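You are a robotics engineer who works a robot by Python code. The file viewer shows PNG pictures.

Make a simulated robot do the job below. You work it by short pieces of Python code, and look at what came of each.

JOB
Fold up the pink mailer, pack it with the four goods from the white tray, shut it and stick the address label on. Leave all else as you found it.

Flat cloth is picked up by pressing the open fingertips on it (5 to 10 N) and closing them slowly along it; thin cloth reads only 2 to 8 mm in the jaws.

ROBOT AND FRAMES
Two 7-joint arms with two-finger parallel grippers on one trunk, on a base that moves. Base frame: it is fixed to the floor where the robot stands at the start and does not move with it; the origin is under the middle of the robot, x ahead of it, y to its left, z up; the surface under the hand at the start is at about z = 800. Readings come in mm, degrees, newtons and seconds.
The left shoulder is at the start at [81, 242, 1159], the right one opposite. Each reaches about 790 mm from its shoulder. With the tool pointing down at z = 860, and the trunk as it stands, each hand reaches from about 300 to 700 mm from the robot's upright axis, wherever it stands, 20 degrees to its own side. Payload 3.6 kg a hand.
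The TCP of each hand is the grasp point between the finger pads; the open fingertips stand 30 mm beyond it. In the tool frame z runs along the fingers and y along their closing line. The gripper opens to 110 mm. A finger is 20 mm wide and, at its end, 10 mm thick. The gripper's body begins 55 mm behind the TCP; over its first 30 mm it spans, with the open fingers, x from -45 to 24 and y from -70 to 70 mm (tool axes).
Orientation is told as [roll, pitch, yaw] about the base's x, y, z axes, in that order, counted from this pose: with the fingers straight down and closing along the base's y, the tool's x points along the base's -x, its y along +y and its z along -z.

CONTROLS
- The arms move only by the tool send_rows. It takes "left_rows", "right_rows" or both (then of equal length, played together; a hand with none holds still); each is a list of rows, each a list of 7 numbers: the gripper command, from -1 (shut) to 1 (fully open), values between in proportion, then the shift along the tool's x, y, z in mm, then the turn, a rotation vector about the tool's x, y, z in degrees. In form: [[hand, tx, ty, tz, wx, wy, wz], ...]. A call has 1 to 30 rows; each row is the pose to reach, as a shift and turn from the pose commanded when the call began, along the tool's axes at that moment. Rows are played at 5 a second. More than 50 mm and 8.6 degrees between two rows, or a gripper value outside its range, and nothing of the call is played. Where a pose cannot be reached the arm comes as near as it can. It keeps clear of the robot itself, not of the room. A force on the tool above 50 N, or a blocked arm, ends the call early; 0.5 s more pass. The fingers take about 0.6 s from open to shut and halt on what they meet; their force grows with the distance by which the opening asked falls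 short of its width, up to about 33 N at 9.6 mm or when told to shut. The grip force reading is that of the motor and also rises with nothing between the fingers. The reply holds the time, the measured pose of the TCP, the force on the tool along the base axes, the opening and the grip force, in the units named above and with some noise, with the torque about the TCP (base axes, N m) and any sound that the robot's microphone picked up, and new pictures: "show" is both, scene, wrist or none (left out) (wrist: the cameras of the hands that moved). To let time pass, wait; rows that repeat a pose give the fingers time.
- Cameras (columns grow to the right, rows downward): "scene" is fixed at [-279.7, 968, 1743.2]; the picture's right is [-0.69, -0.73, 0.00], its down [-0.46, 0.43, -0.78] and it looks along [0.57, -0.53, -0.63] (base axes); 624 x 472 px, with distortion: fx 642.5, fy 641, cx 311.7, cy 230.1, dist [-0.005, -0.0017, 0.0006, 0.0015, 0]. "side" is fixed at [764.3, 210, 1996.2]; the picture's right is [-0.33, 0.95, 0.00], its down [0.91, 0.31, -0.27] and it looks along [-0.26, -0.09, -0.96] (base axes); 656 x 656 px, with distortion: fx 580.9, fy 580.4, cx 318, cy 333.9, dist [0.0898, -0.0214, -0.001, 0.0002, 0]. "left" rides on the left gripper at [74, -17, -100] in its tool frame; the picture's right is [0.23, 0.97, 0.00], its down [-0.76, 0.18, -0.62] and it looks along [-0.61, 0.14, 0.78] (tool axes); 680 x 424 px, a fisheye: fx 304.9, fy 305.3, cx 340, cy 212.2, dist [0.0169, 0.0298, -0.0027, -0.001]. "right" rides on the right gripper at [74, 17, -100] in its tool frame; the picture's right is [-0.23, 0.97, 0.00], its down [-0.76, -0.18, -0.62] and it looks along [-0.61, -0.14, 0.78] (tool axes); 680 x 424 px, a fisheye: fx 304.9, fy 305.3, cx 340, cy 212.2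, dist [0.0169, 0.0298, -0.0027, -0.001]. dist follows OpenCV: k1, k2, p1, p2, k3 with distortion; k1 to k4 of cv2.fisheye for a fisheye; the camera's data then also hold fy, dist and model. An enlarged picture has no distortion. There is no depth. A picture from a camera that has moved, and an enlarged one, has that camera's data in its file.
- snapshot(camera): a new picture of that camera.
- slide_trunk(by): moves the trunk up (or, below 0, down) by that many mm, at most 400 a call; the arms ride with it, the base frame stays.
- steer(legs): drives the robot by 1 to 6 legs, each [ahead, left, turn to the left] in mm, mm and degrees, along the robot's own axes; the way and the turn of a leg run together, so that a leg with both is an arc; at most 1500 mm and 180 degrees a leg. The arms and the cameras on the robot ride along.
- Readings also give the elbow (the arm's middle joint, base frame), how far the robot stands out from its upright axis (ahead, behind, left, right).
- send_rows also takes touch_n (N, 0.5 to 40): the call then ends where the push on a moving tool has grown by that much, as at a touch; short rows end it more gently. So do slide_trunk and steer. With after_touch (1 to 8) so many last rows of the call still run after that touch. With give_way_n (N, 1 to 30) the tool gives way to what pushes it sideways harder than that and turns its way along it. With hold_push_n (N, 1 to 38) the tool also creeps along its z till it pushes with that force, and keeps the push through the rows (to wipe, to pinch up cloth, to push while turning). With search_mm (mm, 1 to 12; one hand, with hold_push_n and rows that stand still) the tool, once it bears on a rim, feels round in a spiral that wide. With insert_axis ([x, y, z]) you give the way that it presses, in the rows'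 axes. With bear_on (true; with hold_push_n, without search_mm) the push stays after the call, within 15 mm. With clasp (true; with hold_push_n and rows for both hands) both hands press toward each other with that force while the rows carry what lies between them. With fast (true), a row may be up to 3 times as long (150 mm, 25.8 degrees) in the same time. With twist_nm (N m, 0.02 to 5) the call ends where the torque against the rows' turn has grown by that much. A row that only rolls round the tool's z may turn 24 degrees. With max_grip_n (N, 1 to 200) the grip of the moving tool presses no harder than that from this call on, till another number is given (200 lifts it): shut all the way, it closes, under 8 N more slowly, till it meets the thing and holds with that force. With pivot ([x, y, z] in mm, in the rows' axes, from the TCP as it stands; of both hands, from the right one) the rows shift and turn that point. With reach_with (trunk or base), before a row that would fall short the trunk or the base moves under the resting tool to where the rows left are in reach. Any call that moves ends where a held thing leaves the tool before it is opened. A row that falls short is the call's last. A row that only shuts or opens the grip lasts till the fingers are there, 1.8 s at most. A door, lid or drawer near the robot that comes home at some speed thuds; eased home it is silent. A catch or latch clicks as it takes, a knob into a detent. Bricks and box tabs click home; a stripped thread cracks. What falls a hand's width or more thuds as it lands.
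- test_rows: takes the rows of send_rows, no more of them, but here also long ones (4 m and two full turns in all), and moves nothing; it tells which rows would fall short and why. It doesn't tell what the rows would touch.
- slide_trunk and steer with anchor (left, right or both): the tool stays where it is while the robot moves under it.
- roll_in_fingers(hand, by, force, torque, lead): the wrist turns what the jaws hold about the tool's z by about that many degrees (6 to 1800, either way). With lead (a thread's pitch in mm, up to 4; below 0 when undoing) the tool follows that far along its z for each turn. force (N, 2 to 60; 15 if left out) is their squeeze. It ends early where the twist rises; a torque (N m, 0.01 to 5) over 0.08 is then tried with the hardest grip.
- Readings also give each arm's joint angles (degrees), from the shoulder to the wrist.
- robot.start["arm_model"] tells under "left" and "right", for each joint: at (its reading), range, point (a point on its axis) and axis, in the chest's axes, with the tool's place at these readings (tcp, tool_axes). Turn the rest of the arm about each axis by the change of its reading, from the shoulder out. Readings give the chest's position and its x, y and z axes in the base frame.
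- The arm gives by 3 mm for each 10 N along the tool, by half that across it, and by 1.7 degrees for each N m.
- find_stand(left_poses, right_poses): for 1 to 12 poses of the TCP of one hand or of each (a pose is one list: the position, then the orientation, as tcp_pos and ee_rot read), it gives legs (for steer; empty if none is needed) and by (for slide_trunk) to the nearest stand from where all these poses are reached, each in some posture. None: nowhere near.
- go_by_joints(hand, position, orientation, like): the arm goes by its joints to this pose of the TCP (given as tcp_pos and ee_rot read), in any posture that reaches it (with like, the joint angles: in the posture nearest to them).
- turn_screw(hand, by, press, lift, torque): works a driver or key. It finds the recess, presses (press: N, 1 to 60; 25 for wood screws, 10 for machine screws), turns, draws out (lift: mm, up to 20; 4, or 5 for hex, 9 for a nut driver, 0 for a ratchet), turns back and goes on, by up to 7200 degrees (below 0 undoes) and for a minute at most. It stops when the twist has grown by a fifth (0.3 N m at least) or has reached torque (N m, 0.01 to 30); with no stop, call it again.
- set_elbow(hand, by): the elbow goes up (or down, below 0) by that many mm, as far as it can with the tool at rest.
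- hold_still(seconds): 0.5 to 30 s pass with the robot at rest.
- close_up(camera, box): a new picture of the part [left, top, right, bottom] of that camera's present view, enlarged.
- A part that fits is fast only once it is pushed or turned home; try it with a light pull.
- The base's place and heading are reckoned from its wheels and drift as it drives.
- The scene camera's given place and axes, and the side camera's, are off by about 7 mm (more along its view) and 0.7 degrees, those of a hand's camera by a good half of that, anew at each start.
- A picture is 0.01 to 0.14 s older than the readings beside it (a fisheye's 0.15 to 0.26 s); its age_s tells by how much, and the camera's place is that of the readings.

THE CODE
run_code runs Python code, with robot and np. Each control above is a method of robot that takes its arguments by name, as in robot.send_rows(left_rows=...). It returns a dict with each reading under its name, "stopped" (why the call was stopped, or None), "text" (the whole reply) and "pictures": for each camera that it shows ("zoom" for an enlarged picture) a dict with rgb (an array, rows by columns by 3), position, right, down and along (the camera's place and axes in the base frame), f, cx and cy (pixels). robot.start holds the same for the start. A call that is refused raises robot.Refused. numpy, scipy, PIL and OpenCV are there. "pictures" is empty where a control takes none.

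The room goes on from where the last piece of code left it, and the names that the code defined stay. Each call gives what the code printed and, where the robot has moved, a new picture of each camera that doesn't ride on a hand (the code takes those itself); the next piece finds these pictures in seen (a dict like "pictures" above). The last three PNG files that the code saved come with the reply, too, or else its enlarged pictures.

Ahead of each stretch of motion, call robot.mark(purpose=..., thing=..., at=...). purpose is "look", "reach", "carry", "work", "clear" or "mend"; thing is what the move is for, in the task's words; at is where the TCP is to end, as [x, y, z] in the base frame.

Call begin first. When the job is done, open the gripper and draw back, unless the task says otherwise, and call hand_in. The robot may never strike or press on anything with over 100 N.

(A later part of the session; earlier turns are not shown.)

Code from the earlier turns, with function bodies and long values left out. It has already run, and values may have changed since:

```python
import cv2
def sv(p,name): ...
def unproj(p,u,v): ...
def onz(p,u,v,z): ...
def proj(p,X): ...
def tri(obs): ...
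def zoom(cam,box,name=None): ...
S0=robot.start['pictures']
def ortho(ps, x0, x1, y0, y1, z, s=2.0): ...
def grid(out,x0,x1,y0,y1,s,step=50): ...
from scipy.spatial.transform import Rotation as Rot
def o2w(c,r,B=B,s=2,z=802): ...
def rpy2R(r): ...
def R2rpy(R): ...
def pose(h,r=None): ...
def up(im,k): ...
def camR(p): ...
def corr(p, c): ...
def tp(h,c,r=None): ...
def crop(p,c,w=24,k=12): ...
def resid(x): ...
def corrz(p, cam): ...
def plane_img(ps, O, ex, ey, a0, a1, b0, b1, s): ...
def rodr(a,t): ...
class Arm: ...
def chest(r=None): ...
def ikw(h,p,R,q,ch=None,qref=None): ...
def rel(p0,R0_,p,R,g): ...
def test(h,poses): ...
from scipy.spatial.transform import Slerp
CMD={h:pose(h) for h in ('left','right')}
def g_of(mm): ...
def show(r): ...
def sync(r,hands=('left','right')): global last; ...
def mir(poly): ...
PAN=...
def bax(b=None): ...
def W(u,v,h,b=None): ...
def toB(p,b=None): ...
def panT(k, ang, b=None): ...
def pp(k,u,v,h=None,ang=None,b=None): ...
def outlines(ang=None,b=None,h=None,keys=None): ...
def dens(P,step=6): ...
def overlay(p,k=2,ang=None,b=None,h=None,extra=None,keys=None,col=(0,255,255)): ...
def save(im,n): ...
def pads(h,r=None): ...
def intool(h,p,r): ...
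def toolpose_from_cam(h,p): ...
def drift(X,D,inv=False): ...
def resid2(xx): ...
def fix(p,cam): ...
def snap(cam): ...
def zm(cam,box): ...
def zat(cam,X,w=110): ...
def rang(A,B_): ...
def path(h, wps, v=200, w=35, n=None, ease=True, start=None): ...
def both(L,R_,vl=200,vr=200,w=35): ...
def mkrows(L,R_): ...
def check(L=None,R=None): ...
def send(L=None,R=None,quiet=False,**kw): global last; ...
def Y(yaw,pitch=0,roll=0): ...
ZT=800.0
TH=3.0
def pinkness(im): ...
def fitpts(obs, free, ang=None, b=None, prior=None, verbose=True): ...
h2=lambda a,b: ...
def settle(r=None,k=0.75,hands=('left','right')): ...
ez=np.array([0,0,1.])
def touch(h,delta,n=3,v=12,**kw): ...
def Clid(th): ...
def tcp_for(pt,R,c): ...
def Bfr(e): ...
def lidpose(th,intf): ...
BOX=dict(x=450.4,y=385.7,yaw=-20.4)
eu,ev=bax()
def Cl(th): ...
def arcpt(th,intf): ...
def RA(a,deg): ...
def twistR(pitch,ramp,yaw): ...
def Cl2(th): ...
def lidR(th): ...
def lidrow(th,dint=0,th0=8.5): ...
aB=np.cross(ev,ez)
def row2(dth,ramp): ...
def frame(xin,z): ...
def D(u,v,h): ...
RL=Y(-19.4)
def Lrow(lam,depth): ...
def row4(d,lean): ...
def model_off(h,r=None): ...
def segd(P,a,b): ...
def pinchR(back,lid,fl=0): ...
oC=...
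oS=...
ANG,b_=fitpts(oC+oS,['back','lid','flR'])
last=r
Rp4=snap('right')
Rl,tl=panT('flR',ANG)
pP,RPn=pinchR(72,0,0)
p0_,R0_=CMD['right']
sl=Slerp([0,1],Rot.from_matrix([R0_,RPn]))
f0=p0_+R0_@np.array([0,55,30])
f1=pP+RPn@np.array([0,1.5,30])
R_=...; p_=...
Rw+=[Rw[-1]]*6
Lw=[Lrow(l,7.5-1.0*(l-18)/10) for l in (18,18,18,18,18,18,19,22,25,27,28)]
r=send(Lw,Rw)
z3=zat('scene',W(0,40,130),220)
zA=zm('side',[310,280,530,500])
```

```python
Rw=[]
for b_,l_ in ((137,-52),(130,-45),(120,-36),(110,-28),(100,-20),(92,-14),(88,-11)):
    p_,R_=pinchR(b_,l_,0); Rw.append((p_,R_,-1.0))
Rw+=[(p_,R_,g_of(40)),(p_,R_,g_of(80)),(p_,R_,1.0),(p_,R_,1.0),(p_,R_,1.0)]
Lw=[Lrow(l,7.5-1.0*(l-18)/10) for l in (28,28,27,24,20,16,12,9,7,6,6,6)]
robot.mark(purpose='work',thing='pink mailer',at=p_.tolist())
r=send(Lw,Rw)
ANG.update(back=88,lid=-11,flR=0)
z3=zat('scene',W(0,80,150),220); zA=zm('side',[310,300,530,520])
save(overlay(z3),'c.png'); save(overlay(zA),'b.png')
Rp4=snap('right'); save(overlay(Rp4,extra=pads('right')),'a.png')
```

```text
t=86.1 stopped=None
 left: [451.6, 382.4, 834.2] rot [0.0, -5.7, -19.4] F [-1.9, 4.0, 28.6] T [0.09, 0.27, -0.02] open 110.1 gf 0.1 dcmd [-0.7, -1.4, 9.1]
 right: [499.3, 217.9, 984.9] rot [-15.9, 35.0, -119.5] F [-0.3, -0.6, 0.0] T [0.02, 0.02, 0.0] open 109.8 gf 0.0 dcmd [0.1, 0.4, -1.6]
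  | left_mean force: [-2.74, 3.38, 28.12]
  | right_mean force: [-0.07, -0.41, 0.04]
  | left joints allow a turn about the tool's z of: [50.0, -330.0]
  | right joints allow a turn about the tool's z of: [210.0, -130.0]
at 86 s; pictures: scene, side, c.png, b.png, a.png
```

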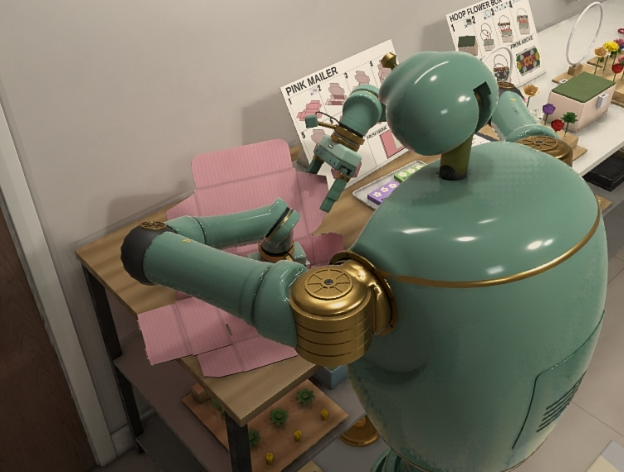

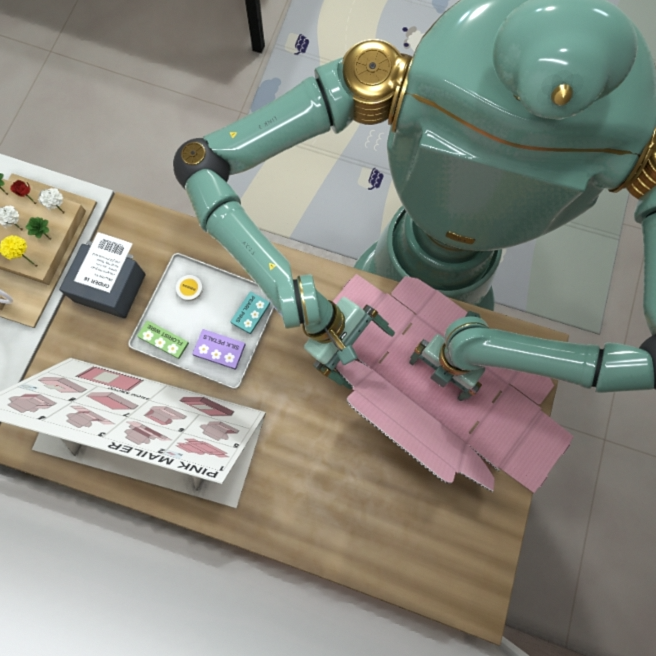

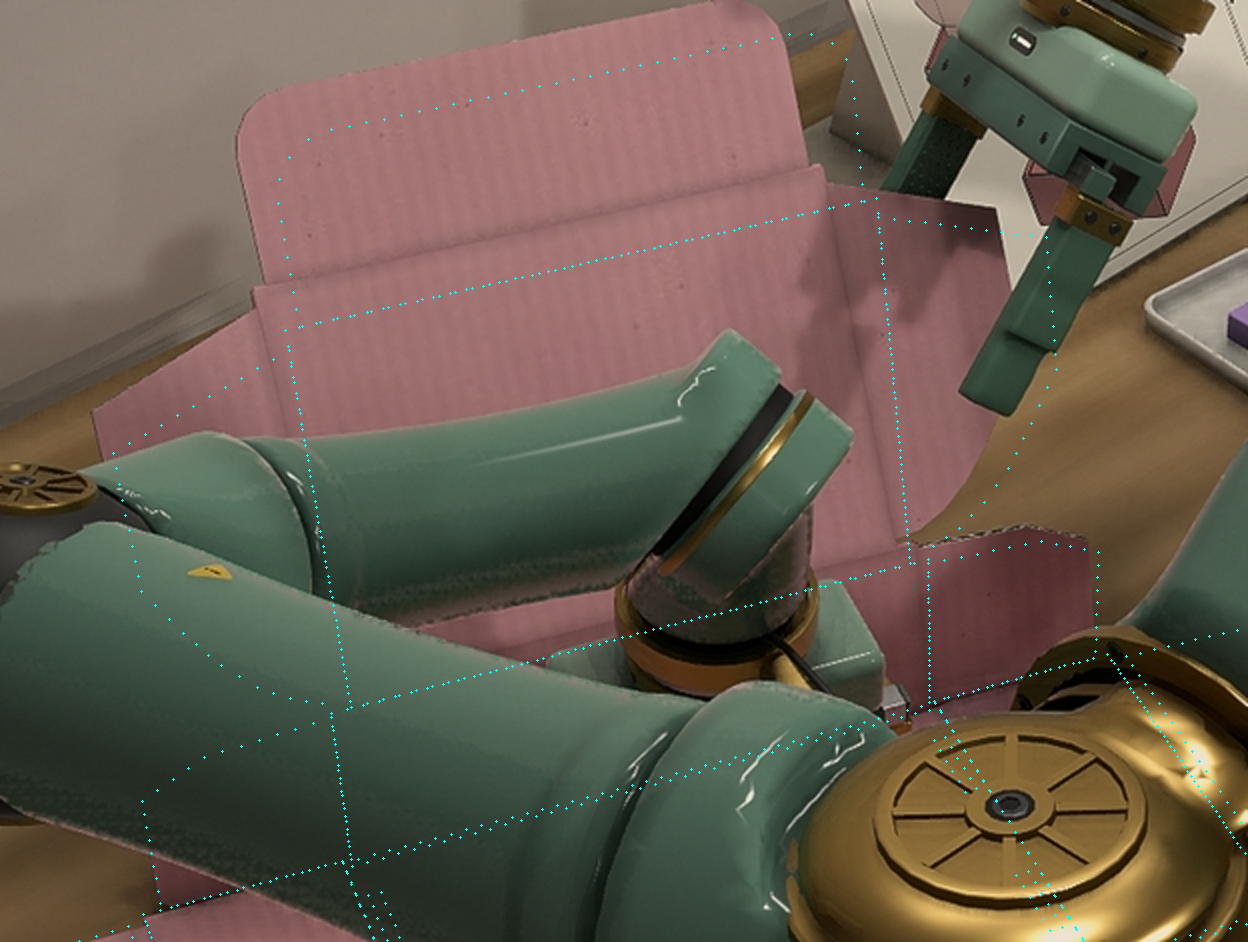

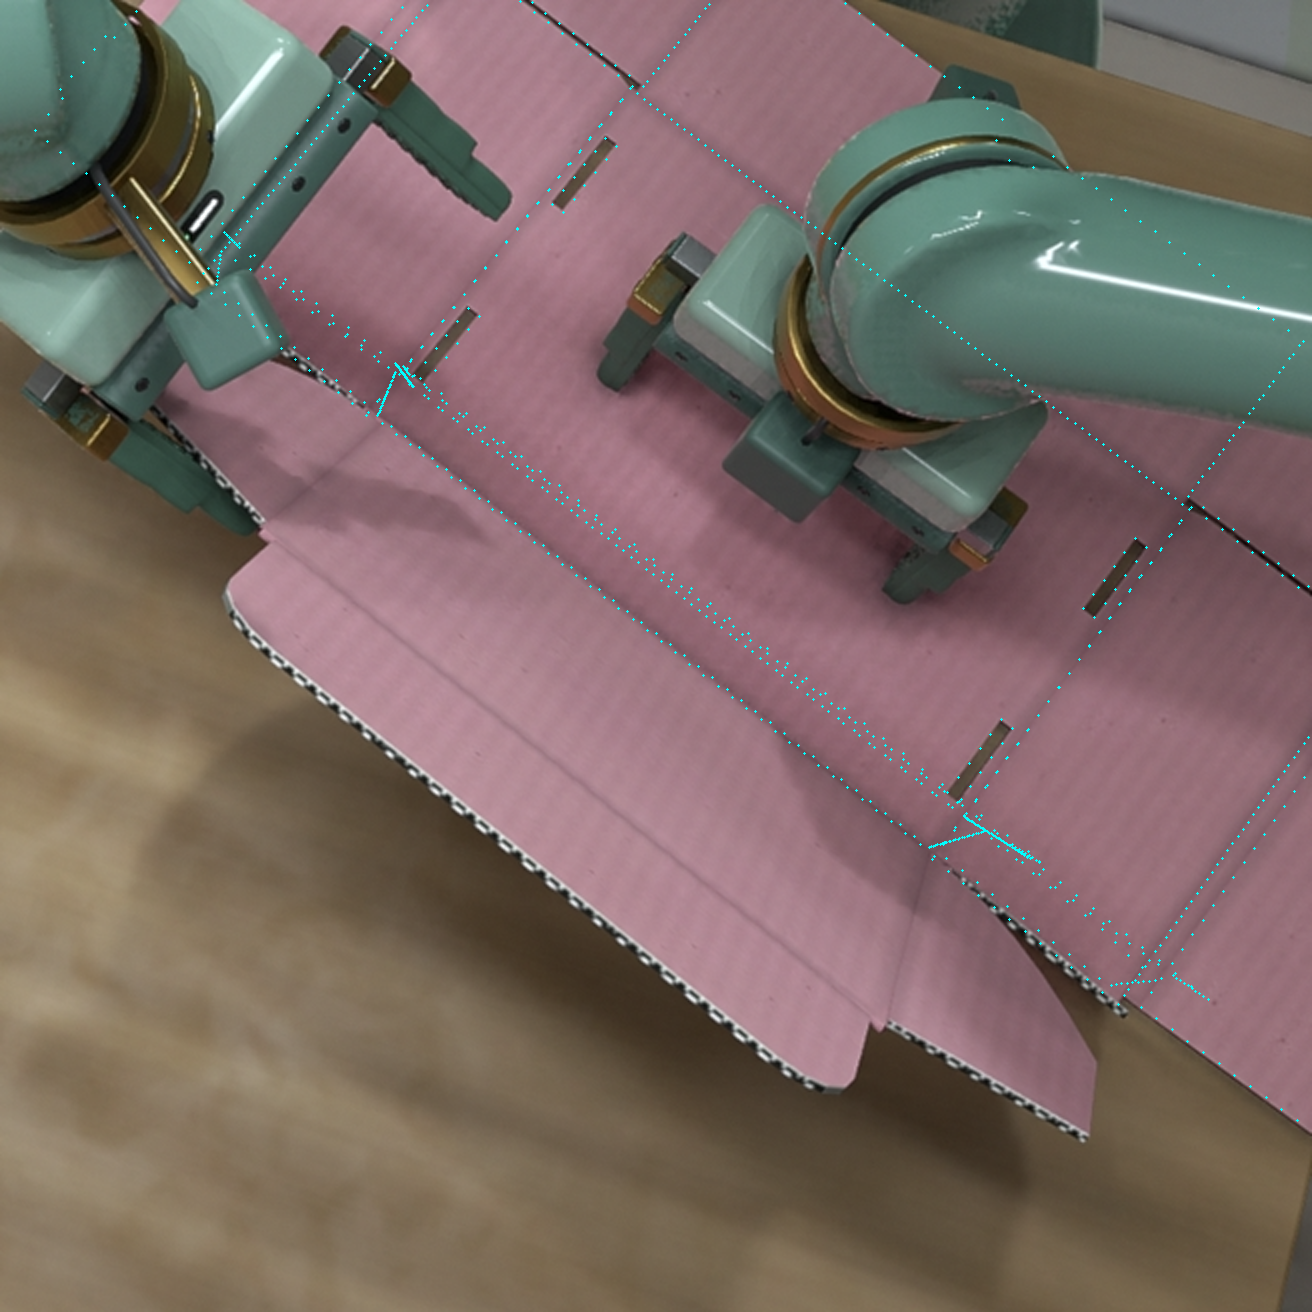

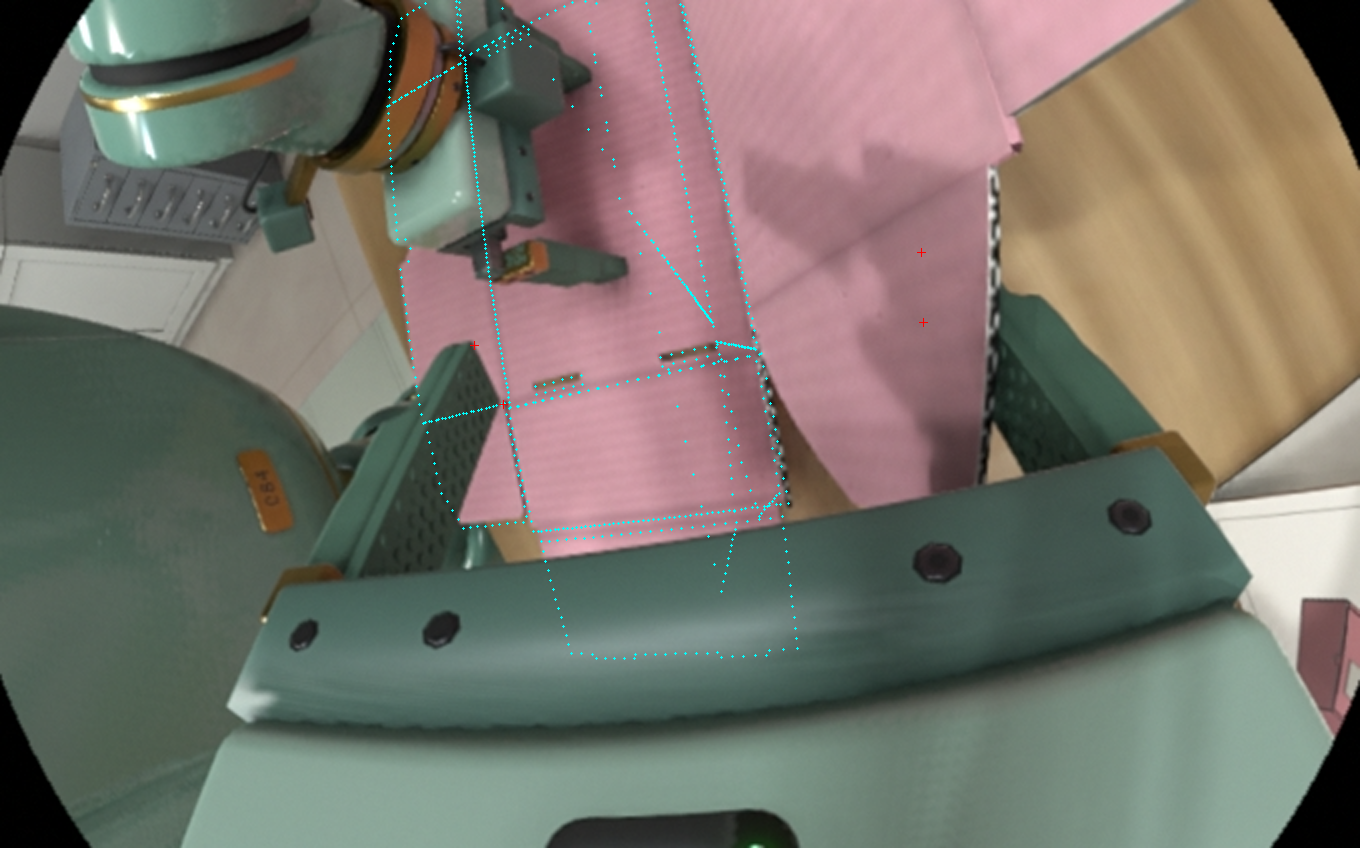

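```python
oC=[(z3,h2(92,411),'flL',(175.5,271,3)),(z3,h2(821,165),'lid',(-110,301.5,3)),(z3,h2(253,287),'lid',(110,301.5,3)),(z3,h2(1087,539),'ebR',(-189.5,133.2,3)),(z3,h2(1026,528),'ebR',(-165,146,3)),(z3,h2(996,209),'flR',(-175.5,271,3))]
oS=[(zA,h2(1087,1138),'flL',(175.5,271,1.5)),(zA,h2(1126,1014),'ebL',(189.5,133.2,1.5)),(zA,h2(980,761),'base',(113.9,40.3,3)),(zA,h2(585,174),'base',(-113.9,-40.3,3))]
ANG,b_=fitpts(oC+oS,['back','lid'])
from matplotlib.path import Path as MP
_samp={}
def psamp(k,step=5):
    if k not in _samp:
        P=np.array(PAN[k][2],float); lo,hi=P.min(0),P.max(0); g=np.array([(a,b) for a in np.arange(lo[0],hi[0],step) for b in np.arange(lo[1],hi[1],step)])
        _samp[k]=np.vstack([g[MP(P).contains_points(g)],dens(P,2.5)])
    return _samp[k]
def cloud(k,ang=None,b=None):
    b=b or BOX; eu_,ev_=bax(b); S=psamp(k); R,t=panT(k,ang or ANG,b)
    return (np.array([b['x'],b['y'],ZT+TH/2])+S[:,:1]*eu_+S[:,1:]*ev_)@R.T+t
def gparts(h,g):
    o=(g+1)*27.5; sy=1 if h=='right' else -1; Pp={}
    for s,n in ((1,'+'),(-1,'-')):
        Pp['tip'+n]=((0,s*(o+5),19),(10,5,11)); Pp['fin'+n]=((0,s*(o+6.7),-18.5),(10,6.7,26.5)); Pp['blk'+n]=((0,s*(o+9),-57),(12,7,13))
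    Pp['palm']=((0,0,-77.5),(24,56,22.5)); Pp['motor']=((-34,0,-82),(11,18,19)); Pp['ring']=((0,0,-130),(36,36,30)); Pp['wrist']=((0,0,-190),(42,42,40))
    Pp['cam']=((81,sy*19,-109),(20,17,20)); Pp['arm']=((55,sy*13,-122),(20,8,12))
    return Pp
def sdf(h,q,X):
    L_=(X-q[0])@q[1]; out={}
    for n,(c,e) in gparts(h,q[2]).items():
        d=np.abs(L_-c)-e; out[n]=(np.linalg.norm(np.maximum(d,0),axis=1)+np.minimum(d.max(1),0)).min()
    return out
def gcloud(h,q):
    P=[]
    for n,(c,e) in gparts(h,q[2]).items():
        g=np.array([(a,b_,c_) for a in np.linspace(-1,1,5) for b_ in np.linspace(-1,1,5) for c_ in np.linspace(-1,1,5)]); P.append(np.array(c)+g*e)
    return np.vstack(P)@q[1].T+q[0]
def clear(h,rows,angs=None,other=None,lim=6,skip=(),b=None):
    for i,q in enumerate(rows):
        a=ANG if angs is None else (angs[min(i,len(angs)-1)] if isinstance(angs,list) else angs); msg=[]
        for k in PAN:
            if k in skip: continue
            d=sdf(h,q,cloud(k,a,b)); n=min(d,key=d.get)
            if d[n]-1.5<lim: msg.append(f"{k}:{n}={d[n]-1.5:.0f}")
        if other is not None:
            oq=other[min(i,len(other)-1)]; d=sdf(h,q,gcloud('left' if h=='right' else 'right',oq)); n=min(d,key=d.get)
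            if d[n]<20: msg.append(f"OTHER:{n}={d[n]:.0f}")
        zmin=gcloud(h,q)[:,2].min()
        if zmin<ZT+2: msg.append(f"z={zmin:.0f}")
        if msg: print(i,' '.join(msg))
def now(h): p,R=pose(h); return [(p,R,g_of(last[h+'_opening']))]
zT=zm('side',[200,200,580,580]); save(overlay(zT,2),'a.png')
```

```text
{'back': 77.3, 'lid': -17.6} res mm [1.1 1.5 0.8 0.2 1.6 1.9 1.8 2.4 0.4 0.3]
Traceback (most recent call last):
  File "code52", line 5, in <module>
    from matplotlib.path import Path as MP
ModuleNotFoundError: No module named 'matplotlib'
at 86 s; pictures: none, as the robot has not moved
```

```python
_samp={}
def psamp(k,step=5):
    if k not in _samp:
        P=np.array(PAN[k][2],float); lo,hi=P.min(0),P.max(0); g=[(a,b) for a in np.arange(lo[0],hi[0],step) for b in np.arange(lo[1],hi[1],step)]
        g=[q for q in g if cv2.pointPolygonTest(P.astype(np.float32),(float(q[0]),float(q[1])),False)>=0]
        _samp[k]=np.vstack([np.array(g).reshape(-1,2),dens(P,2.5)])
    return _samp[k]
def cloud(k,ang=None,b=None):
    b=b or BOX; eu_,ev_=bax(b); S=psamp(k); R,t=panT(k,ang or ANG,b)
    return (np.array([b['x'],b['y'],ZT+TH/2])+S[:,:1]*eu_+S[:,1:]*ev_)@R.T+t
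def gparts(h,g):
    o=(g+1)*27.5; sy=1 if h=='right' else -1; Pp={}
    for s,n in ((1,'+'),(-1,'-')):
        Pp['tip'+n]=((0,s*(o+5),19),(10,5,11)); Pp['fin'+n]=((0,s*(o+6.7),-18.5),(10,6.7,26.5)); Pp['blk'+n]=((0,s*(o+9),-57),(12,7,13))
    Pp['palm']=((0,0,-77.5),(24,56,22.5)); Pp['motor']=((-34,0,-82),(11,18,19)); Pp['ring']=((0,0,-130),(36,36,30)); Pp['wrist']=((0,0,-190),(42,42,40))
    Pp['cam']=((81,sy*19,-109),(20,17,20)); Pp['arm']=((55,sy*13,-122),(20,8,12))
    return Pp
def sdf(h,q,X):
    L_=(X-q[0])@q[1]; out={}
    for n,(c,e) in gparts(h,q[2]).items():
        d=np.abs(L_-c)-e; out[n]=(np.linalg.norm(np.maximum(d,0),axis=1)+np.minimum(d.max(1),0)).min()
    return out
_G=np.array([(a,b_,c_) for a in np.linspace(-1,1,5) for b_ in np.linspace(-1,1,5) for c_ in np.linspace(-1,1,5)])
def gcloud(h,q):
    return np.vstack([np.array(c)+_G*e for n,(c,e) in gparts(h,q[2]).items()])@q[1].T+q[0]
def clear(h,rows,angs=None,other=None,lim=6,skip=(),b=None):
    for i,q in enumerate(rows):
        a=ANG if angs is None else (angs[min(i,len(angs)-1)] if isinstance(angs,list) else angs); msg=[]
        for k in PAN:
            if k in skip: continue
            d=sdf(h,q,cloud(k,a,b)); n=min(d,key=d.get)
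            if d[n]-1.5<lim: msg.append(f"{k}:{n}={d[n]-1.5:.0f}")
        if other is not None:
            oq=other[min(i,len(other)-1)]; d=sdf(h,q,gcloud('left' if h=='right' else 'right',oq)); n=min(d,key=d.get)
            if d[n]<20: msg.append(f"OTHER:{n}={d[n]:.0f}")
        zmin=gcloud(h,q)[:,2].min()
        if zmin<ZT+2: msg.append(f"z={zmin:.0f}")
        if msg: print(i,' '.join(msg))
def now(h): p,R=pose(h); return [(p,R,g_of(last[h+'_opening']))]
Sf=fix(S0['side'],'side'); sd=snap('side')
im=plane_img([zm('side',[280,220,590,530])],[0,0,800],[0,1,0],[1,0,0],660,100,520,220,2); 
for x in range(220,521,20): cv2.line(im,(0,(520-x)*2),(12,(520-x)*2),(255,255,0),1); cv2.putText(im,str(x),(14,(520-x)*2+4),0,.4,(255,255,0),1)
for y in range(100,661,50): cv2.line(im,((660-y)*2,590),((660-y)*2,600),(255,255,0),1); cv2.putText(im,str(y),((660-y)*2-12,585),0,.4,(255,255,0),1)
save(im,'a.png'); print([(u,W(u,-151.3,0).round(1)) for u in (-117.5,-100,-85)])
```

```text
[(-117.5, array([267.6, 328.3, 800. ])), (-100, array([273.7, 344.7, 800. ])), (-85, array([279. , 358.8, 800. ]))]
at 86 s; pictures: a.png
```

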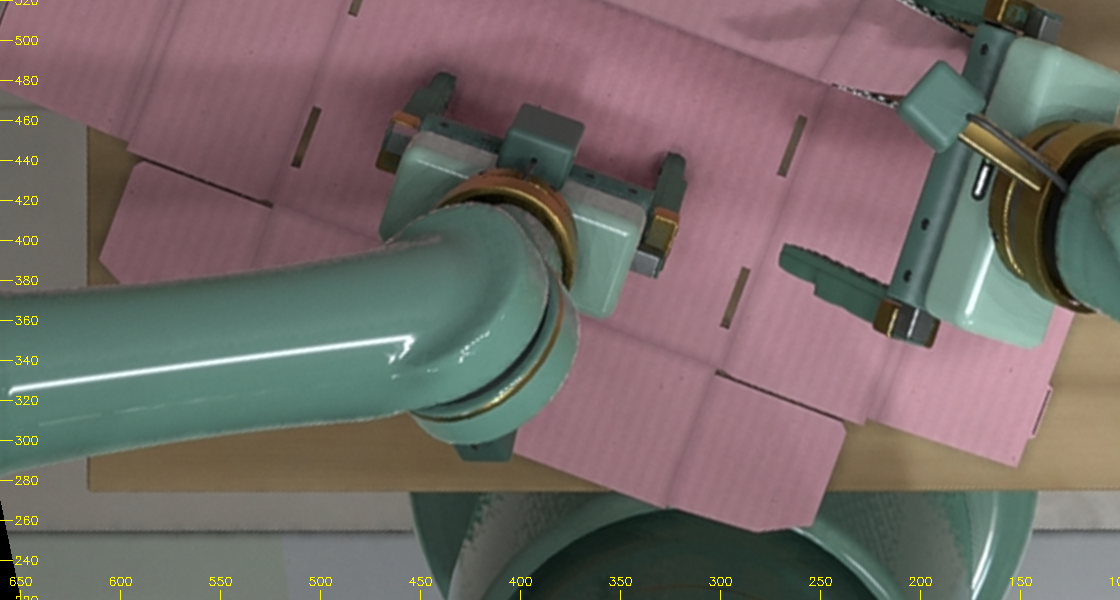

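```python
settle(hands=('right',))
s30,c30=np.sin(np.radians(30)),np.cos(np.radians(30))
RF=RA(ez,3)@RA(aB,13)@frame(D(1,0,0),D(s30,0,-c30))
print(RF[:,1]@eu, RF[:,1]@ez, RF[:,2]@ev)   # outer side should lead: the -y pad's outer edge further in
cI=np.array([9.5,-54.5,30.]); cO=np.array([-9.5,-54.5,30.])
print(toB(W(0,0,0)+RF@(cO-cI)))
pF=tcp_for(W(-100,-151.3-0.3-8,0),RF,cI)
p0_,R0_=CMD['right']
Rw=path('right',[(p0_-R0_[:,2]*45+D(0,-8,0),R0_),(W(-160,0,175),None),(pF+D(-5,-3,35),RF),(pF+D(0,0,8),RF)],v=190)
Lw=[Lrow(l,8) for l in (5,3,1,0)]
print(check(Lw,Rw)); clear('right',Rw,other=now('left'))
```

```text
0.05099458907503444 0.224951054343865 0.16837836465349162
[-16.3200886    2.99526737  -9.25651562]
right hand would fall short: row 8, 9, 10, 11 (row 8: joint 4 at its end (1 is at the shoulder); short by 10.0 mm and 2.0 degrees; another posture of the arm reaches the last pose; with reach_with the robot looks for a place from which the rows are in reach)
0 flR:fin+=-0
1 flR:tip+=-6
10 front:tip-=5 z=796
at 86 s; pictures: scene, side
```

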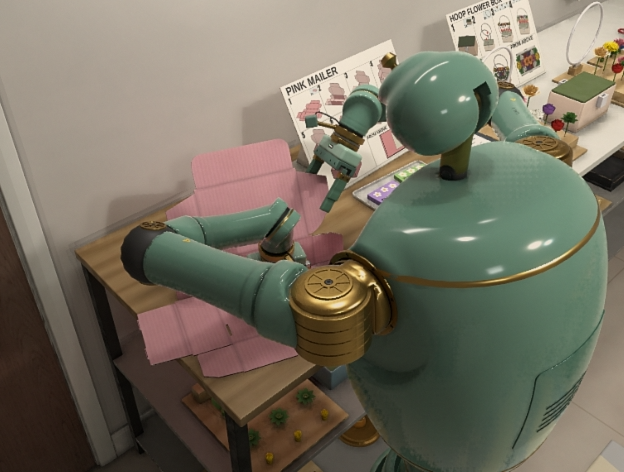

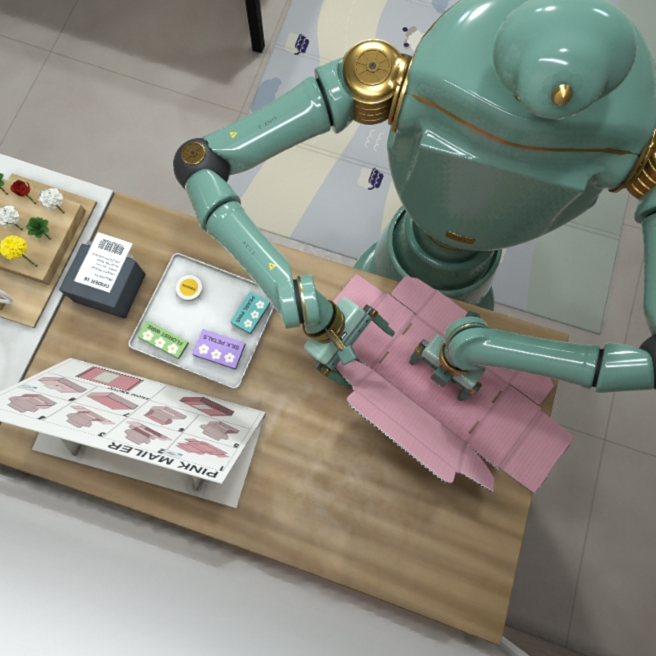

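```python
def RFf(pitch,ramp,yaw=3): return RA(ez,yaw)@RA(aB,ramp)@frame(D(1,0,0),D(np.sin(np.radians(pitch)),0,-np.cos(np.radians(pitch))))
RF=RFf(21,9)
pF=tcp_for(W(-101,-151.3-0.3-8,-0.5),RF,cI)
Rw=path('right',[(p0_-R0_[:,2]*60+D(0,3,0),R0_),(W(-165,50,205),RFf(30,-8)),(W(-135,-60,110),RFf(22,3)),(pF+D(0,0,16),RF)],v=190)
print(check(Lw,Rw+[(pF,RF,1.0)])); clear('right',Rw,other=now('left'))
print(toB(np.array([pF+RF@np.array(c) for c in (cI,cO,(-9.5,55,30),(-9.5,-65,30))])).round(1))
```

```text
every row is in reach
0 flR:fin+=2
[[-101.  -159.6   -0.5]
 [-118.7 -157.6   -7.2]
 [-113.   -49.6    9.9]
 [-119.2 -168.    -8.9]]
at 86 s; pictures: scene, side
```

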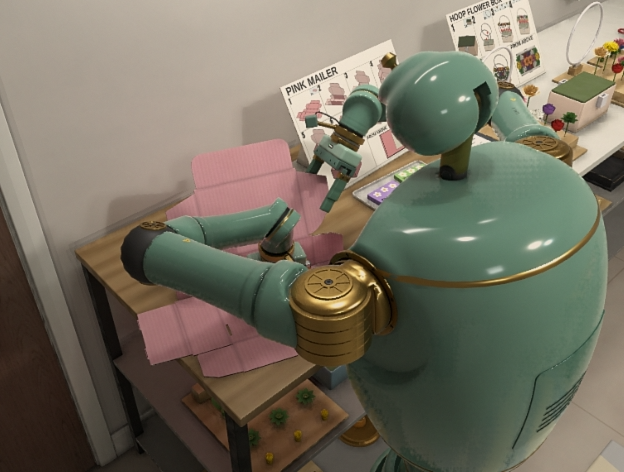

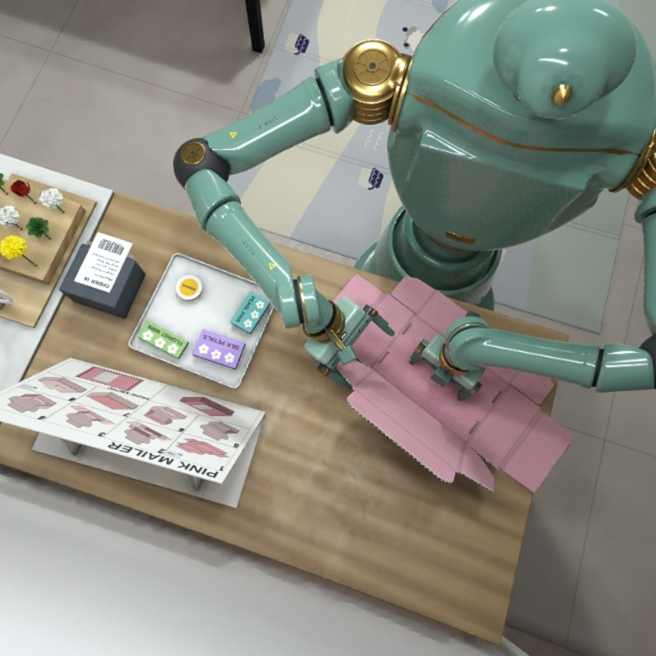

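```python
robot.mark(purpose='reach',thing='pink mailer',at=pF.tolist())
r=send(Lw,Rw); settle(hands=('right',))
Rp4=snap('right'); save(overlay(Rp4,extra=pads('right')),'a.png')
z3=zat('scene',W(0,80,150),220); zA=zm('side',[310,300,530,520]); save(overlay(zA),'b.png')
print(toB(pads('right')).round(1))
```

```text
t=90.4 stopped=None
 left: [455.0, 382.7, 833.5] rot [0.0, -0.1, -19.6] F [-3.0, 0.2, 25.2] T [0.11, 0.09, 0.02] open 110.1 gf 0.1 dcmd [-0.3, 0.0, 8.6]
 right: [307.1, 313.0, 849.9] rot [9.4, 20.7, -104.1] F [-0.5, 0.0, -0.7] T [0.04, 0.03, 0.01] open 109.8 gf 0.0 dcmd [-0.3, 0.0, 1.6]
  | left joints allow a turn about the tool's z of: [30.0, -340.0]
  | right joints allow a turn about the tool's z of: [0.0, -60.0]
[[ -95.5  -52.    34. ]
 [-113.2  -50.1   27.2]
 [-101.1 -160.4   17.2]
 [-118.8 -158.5   10.5]]
at 90 s; pictures: scene, side, a.png, b.png
```

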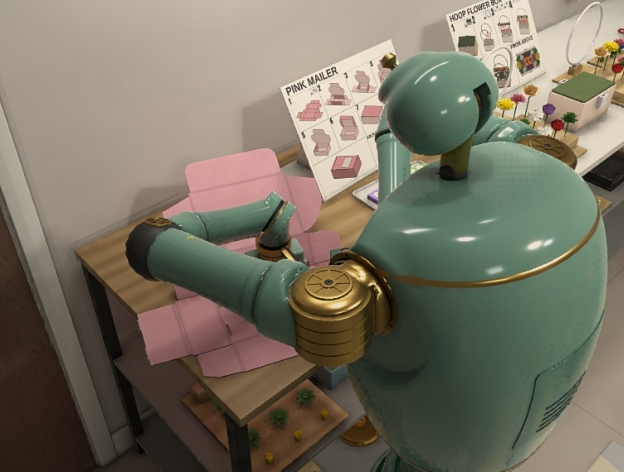

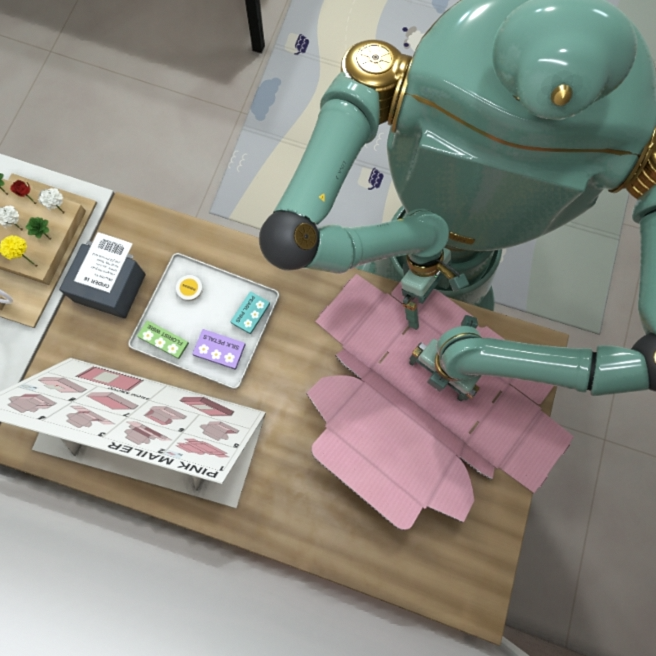

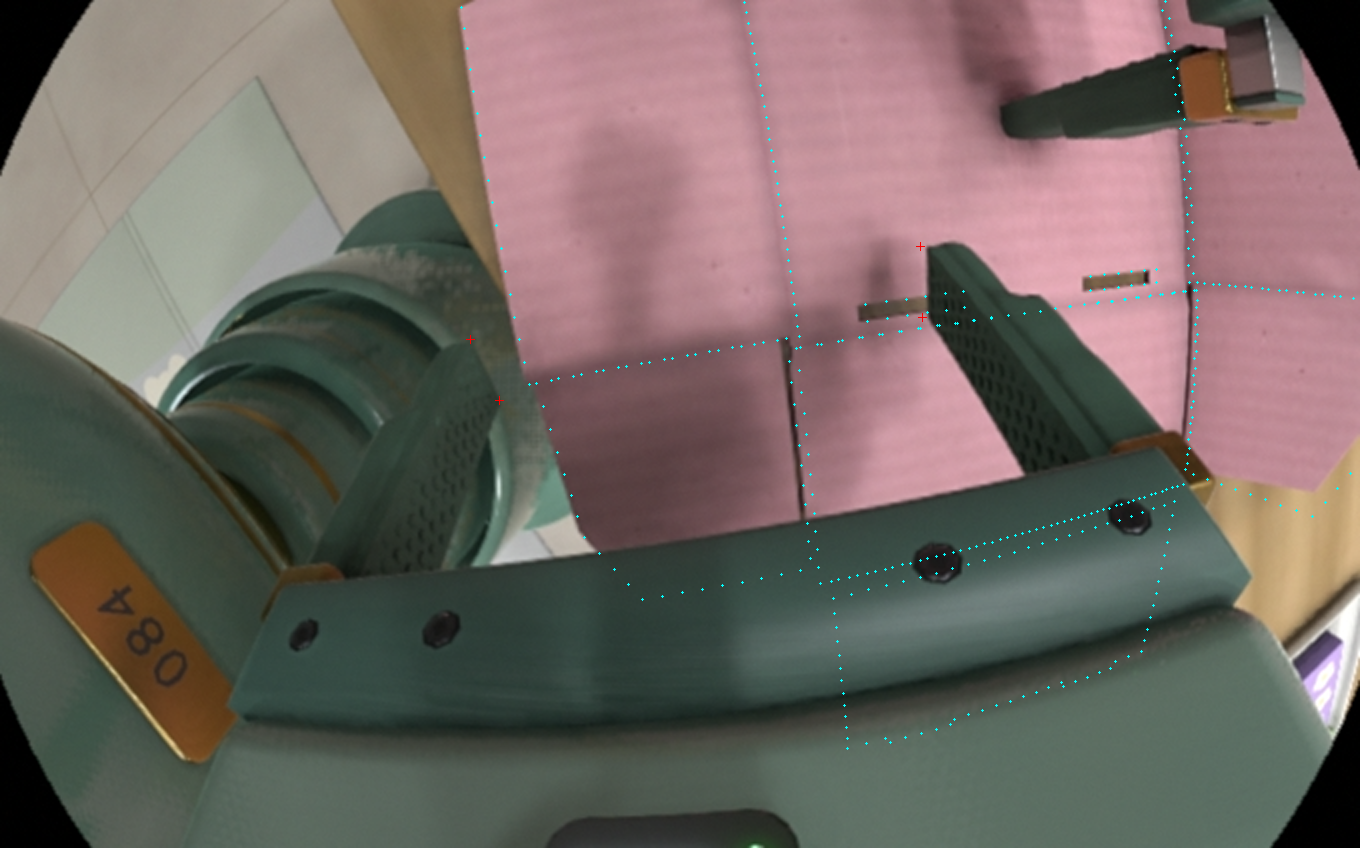

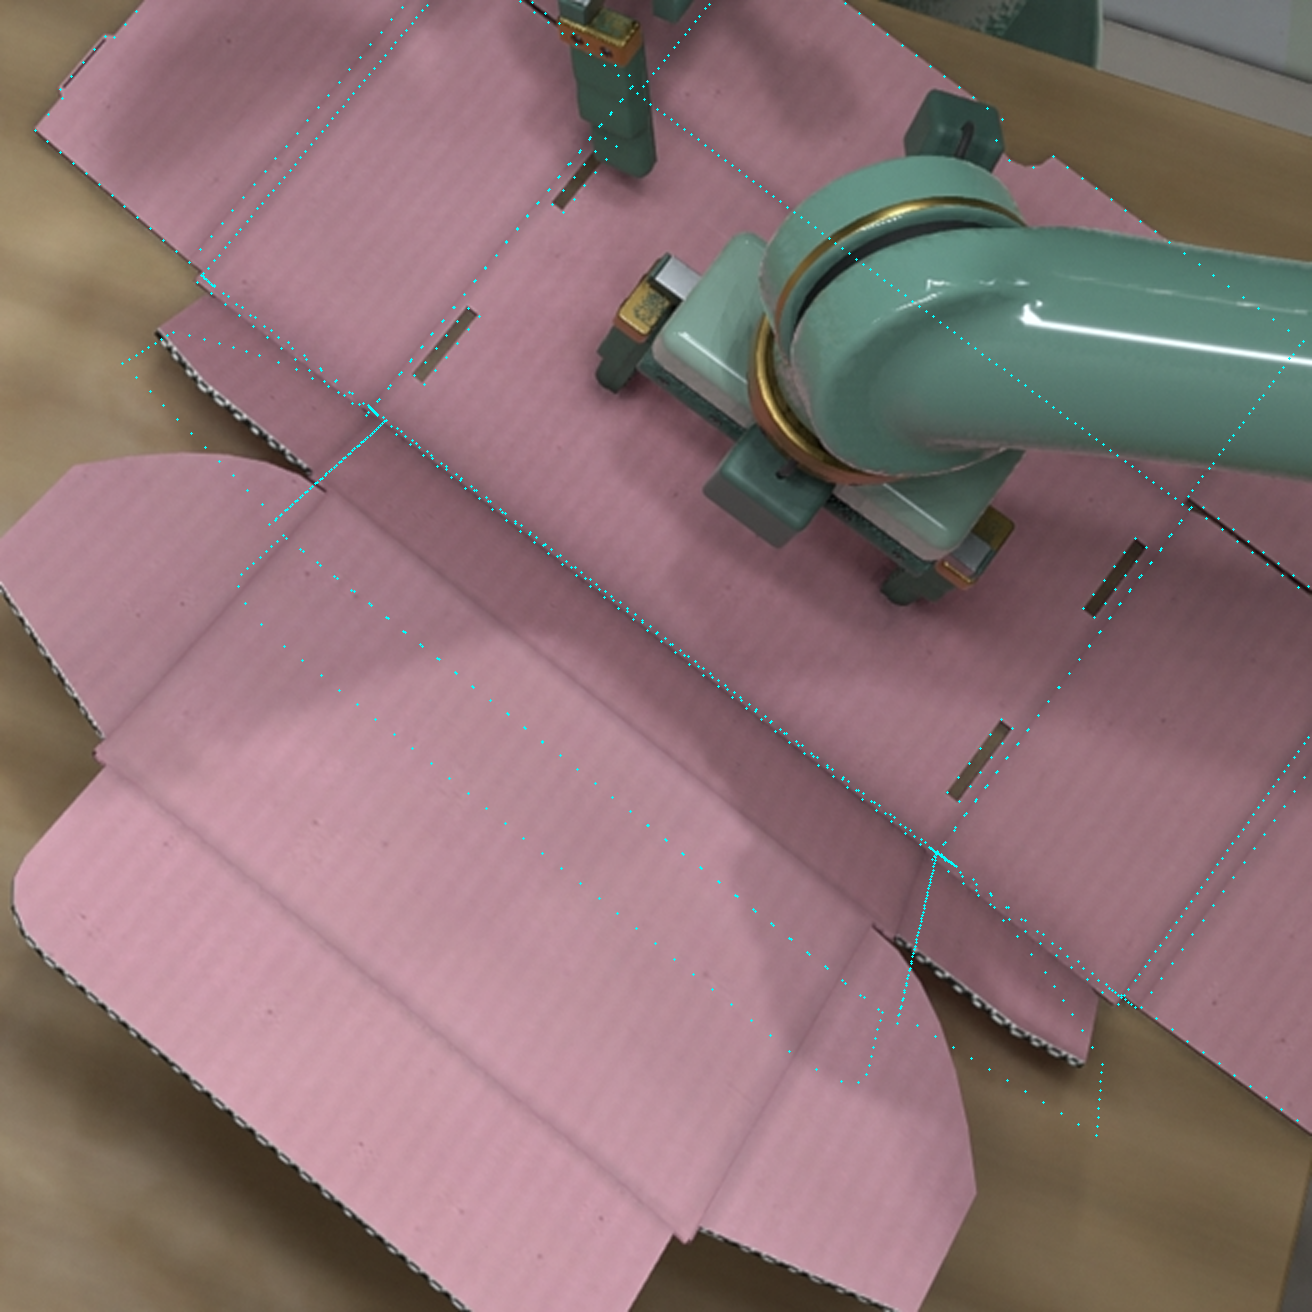

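```python
oS=[(zA,h2(1082,1064),'ebL',(189.5,133.2,1.5)),(zA,h2(159,335),'ebR',(-189.5,133.2,1.5)),(zA,h2(689,1241),'lid',(110,301.5,1.5)),(zA,h2(97,754),'lid',(-110,301.5,1.5)),(zA,h2(976,1192),'flL',(175.5,217,3)),(zA,h2(73,465),'flR',(-175.5,217,3))]
ANG.update(back=58,lid=-28); ANG,_=fitpts(oS,['back','lid'])
print(last['right_joint angles'],last['right_elbow'])
pF=tcp_for(W(-101,-151.3-7,-0.5),RF,cI)
r=send(R=path('right',[(pF,RF)],v=60)); settle(hands=('right',))
r=touch('right',ev*10,n=2.5,v=9)
print(toB(pads('right')).round(1))
Rp4=snap('right'); save(overlay(Rp4,extra=pads('right')),'a.png'); zoom('right',[205,140,295,220],'b.png')
```

```text
{'back': 53.8, 'lid': -18.4} res mm [1.1 0.9 2.1 0.5 1.8 1.7]
[106.2, 10.5, -129.4, 139.3, -163.4, 72.3, 52.4] [392.1, 60.6, 1182.2]
t=91.3 stopped=None
 left: [455.0, 382.7, 833.5] rot [0.0, -0.1, -19.6] F [-3.2, 1.5, 24.4] T [0.13, 0.07, -0.03] open 110.1 gf 0.2 dcmd [-0.3, 0.0, 8.6]
 right: [308.6, 310.6, 831.9] rot [9.1, 20.7, -104.2] F [-0.2, 1.0, 0.5] T [-0.01, -0.02, 0.0] open 109.8 gf 0.1 dcmd [-0.0, -1.9, -0.4]
  | right joints allow a turn about the tool's z of: [130.0, -80.0]
t=92.9 stopped=stopped in row 6 (right hand): the force on the tool changed by as much as was asked; the commanded pose now lies on the row's line, as far along as the tool got
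 left: [456.3, 383.4, 833.3] rot [0.0, -0.2, -19.3] F [0.1, -0.4, 2.7] T [0.04, 0.03, -0.01] open 110.2 gf 0.1 dcmd [1.0, 0.7, 8.4]
 right: [316.1, 308.4, 833.2] rot [9.1, 20.9, -104.2] F [0.1, -0.2, 0.3] T [0.03, 0.0, 0.02] open 109.8 gf 0.1 dcmd [0.0, 0.1, 1.2]
  | right joints allow a turn about the tool's z of: [140.0, -240.0]
  | stopped in row 6 (right hand): the force on the tool changed by as much as was asked; the commanded pose now lies on the row's line, as far along as the tool got
[[ -96.6  -42.1   17. ]
 [-114.3  -40.2   10.2]
 [-102.2 -150.5    0.8]
 [-119.8 -148.6   -6. ]]
at 93 s; pictures: scene, side, a.png, b.png
```

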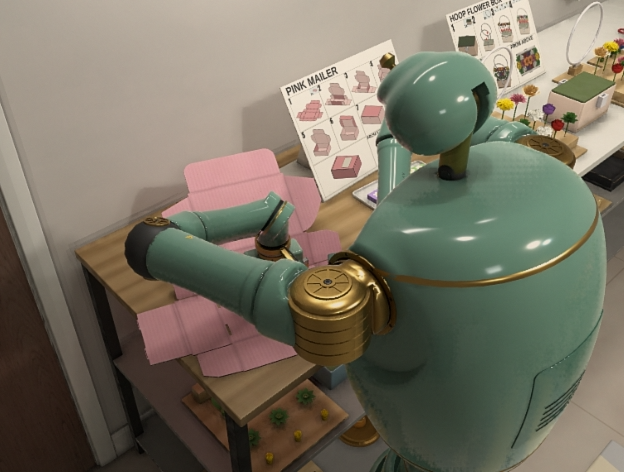

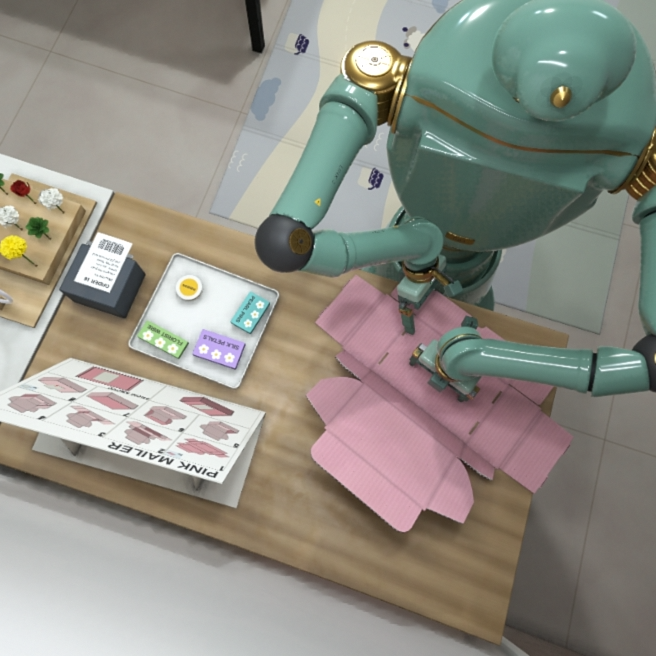

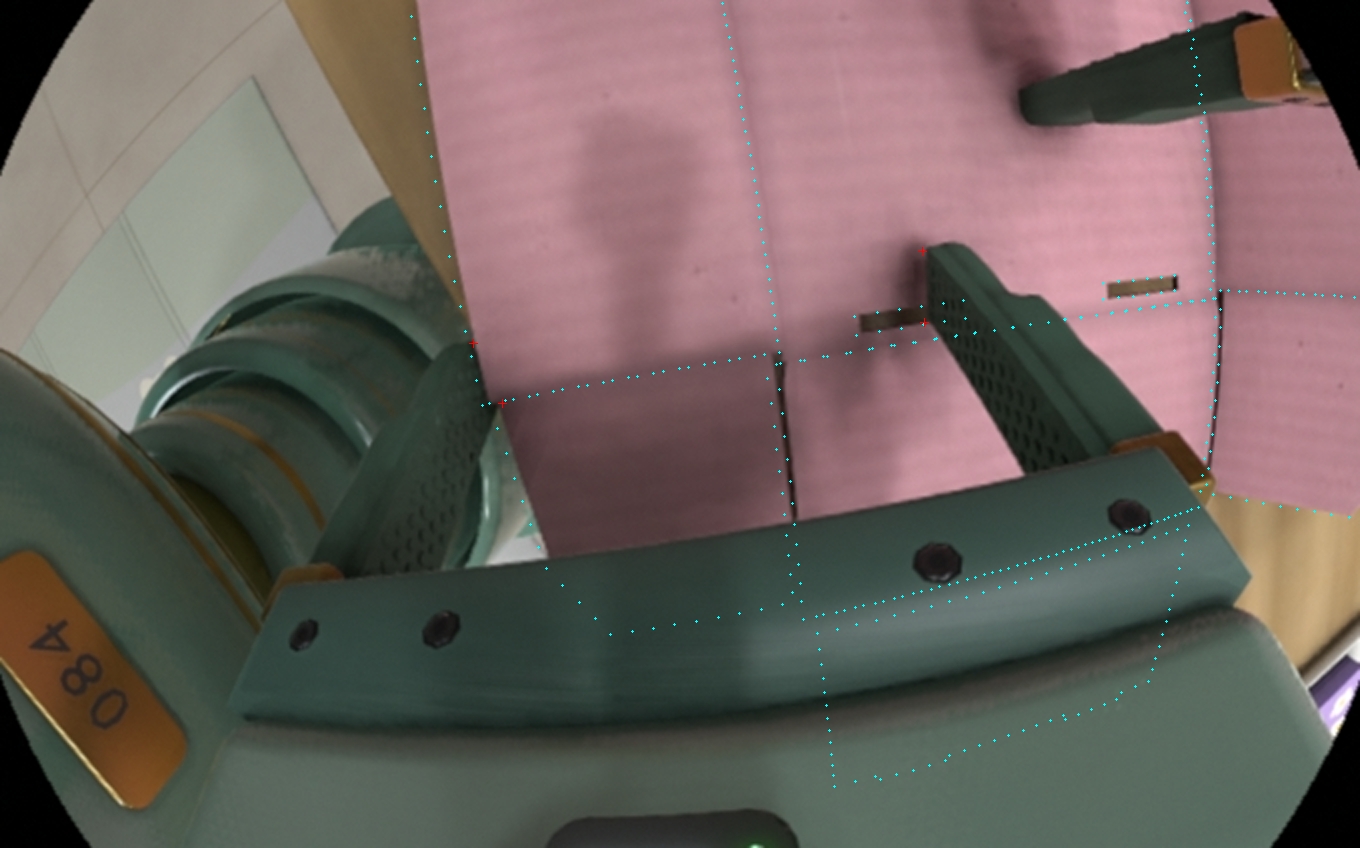

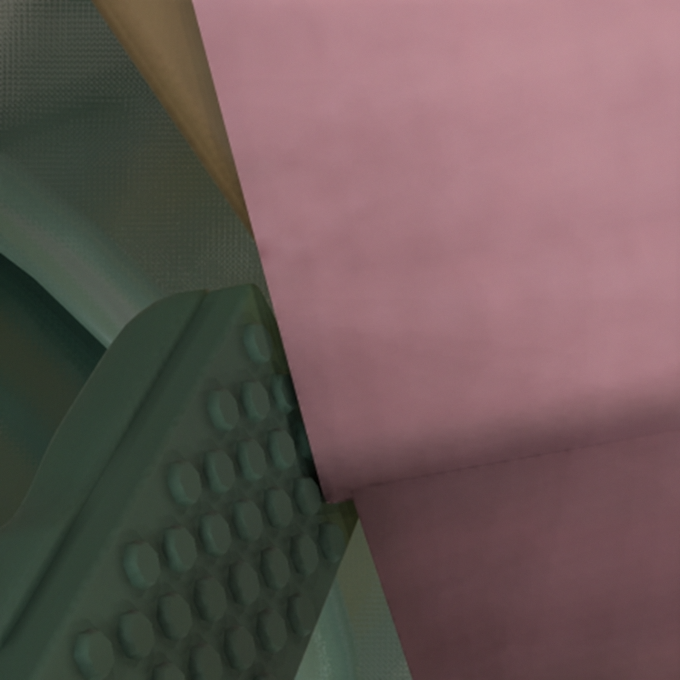

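```python
pLm,_=pose('left'); CMD['left']=(pLm-ez*0.5,RL)
robot.mark(purpose='work',thing='pink mailer',at=pLm.tolist())
r=send(L=[(CMD['left'][0],RL,1.0)]*4,hold_push_n=27,bear_on=True)
BOX=dict(x=451.5,y=385.6,yaw=-20.35); eu,ev=bax()
settle(hands=('right',),k=0.5)
Rc_=CMD['right'][1]; O0=CMD['right'][0]+Rc_@cO; print(toB(O0))
def frontrow(th,s,intf,uO,pitch,o):
    R_=RFf(pitch,9,3*max(0,1-th/80)); al=np.radians(max(0,81-th)); t=np.radians(th)
    rad=-ev*np.cos(t)+ez*np.sin(t); nrm=ev*np.sin(t)+ez*np.cos(t)
    P=W(uO,-76.3,1.5)+rad*(75-s*np.cos(al)-intf)+nrm*(-1.5-s*np.sin(al))
    return (tcp_for(P+offF*max(0,1-th/70),R_,(-9.5,-min(o,109.8)/2,30)),R_,g_of(o))
offF=np.zeros(3); q=frontrow(0,6.3,0,-119.8,21,110); offF=O0-(q[0]+q[1]@cO); print(offF)
tab=[(0,6.3,2.5,-119.8,21,110),(3,6.3,4,-119.8,21,110),(9,6.3,4,-119.8,21,110),(17,6.3,4,-119.8,21,110),(26,6.3,3.5,-119.8,21,110),(36,6.3,3,-119.8,22,110),(47,6.3,2.5,-119.5,23,110),(58,8,2,-118,24,100),(69,11,1,-116,26,88),(80,14,0,-114,27,76),(91,17,0,-112,28,64),(102,18,0,-112,29,54),(113,18,0,-112,30,48),(123,18,0,-112,30,46),(131,18,0,-112,30,46),(135,18,0,-112,30,46)]
Rw=[frontrow(*t) for t in tab]; Rw+=[Rw[-1]]*4
print(check(R=Rw)); clear('right',Rw[:16],[dict(ANG,front=t[0]) for t in tab],other=now('left'))
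```

```text
t=93.9 stopped=None
 left: [456.2, 383.4, 833.1] rot [0.0, -0.3, -19.4] F [-0.7, 4.3, 25.6] T [0.14, 0.05, -0.03] open 110.2 gf 0.0 dcmd [0.0, 0.0, 0.0]
 right: [314.0, 310.0, 831.2] rot [9.4, 20.7, -104.0] F [0.0, -0.3, 0.2] T [0.01, -0.02, -0.02] open 109.8 gf 0.0 dcmd [-2.1, 1.7, -0.8]
  | left_mean force: [0.08, 3.51, 21.04]
  | right_mean force: [-0.25, -0.13, 0.35]
  | left joints allow a turn about the tool's z of: [30.0, -340.0]
[-119.80760409 -150.46839515   -7.75307651]
[-0.52407014  0.16421158 -1.59321372]
every row is in reach
0 front:tip-=-3 efR:tip-=-1 OTHER:cam=18 z=790
1 front:tip-=-4 efR:tip-=-2 OTHER:cam=18 z=794
2 front:tip-=-4 efR:tip-=-2 OTHER:cam=19 z=802
3 front:tip-=-4 efR:tip-=-2
4 front:tip-=-3 efR:tip-=-1
5 front:tip-=-2 efR:tip-=-1
6 front:tip-=-1 efR:tip-=-0
7 front:tip-=-1 efR:tip-=0
8 front:tip-=-0 efR:tip-=0
9 front:tip-=-0 efR:tip-=0
10 front:tip-=0 efR:tip-=1
11 front:tip-=1 efR:tip-=2
12 front:tip-=1 efR:tip-=3
13 front:tip-=1 efR:tip-=3
14 front:tip-=1 efR:tip-=3
15 front:tip-=1 efR:tip-=3
at 94 s; pictures: scene, side
```

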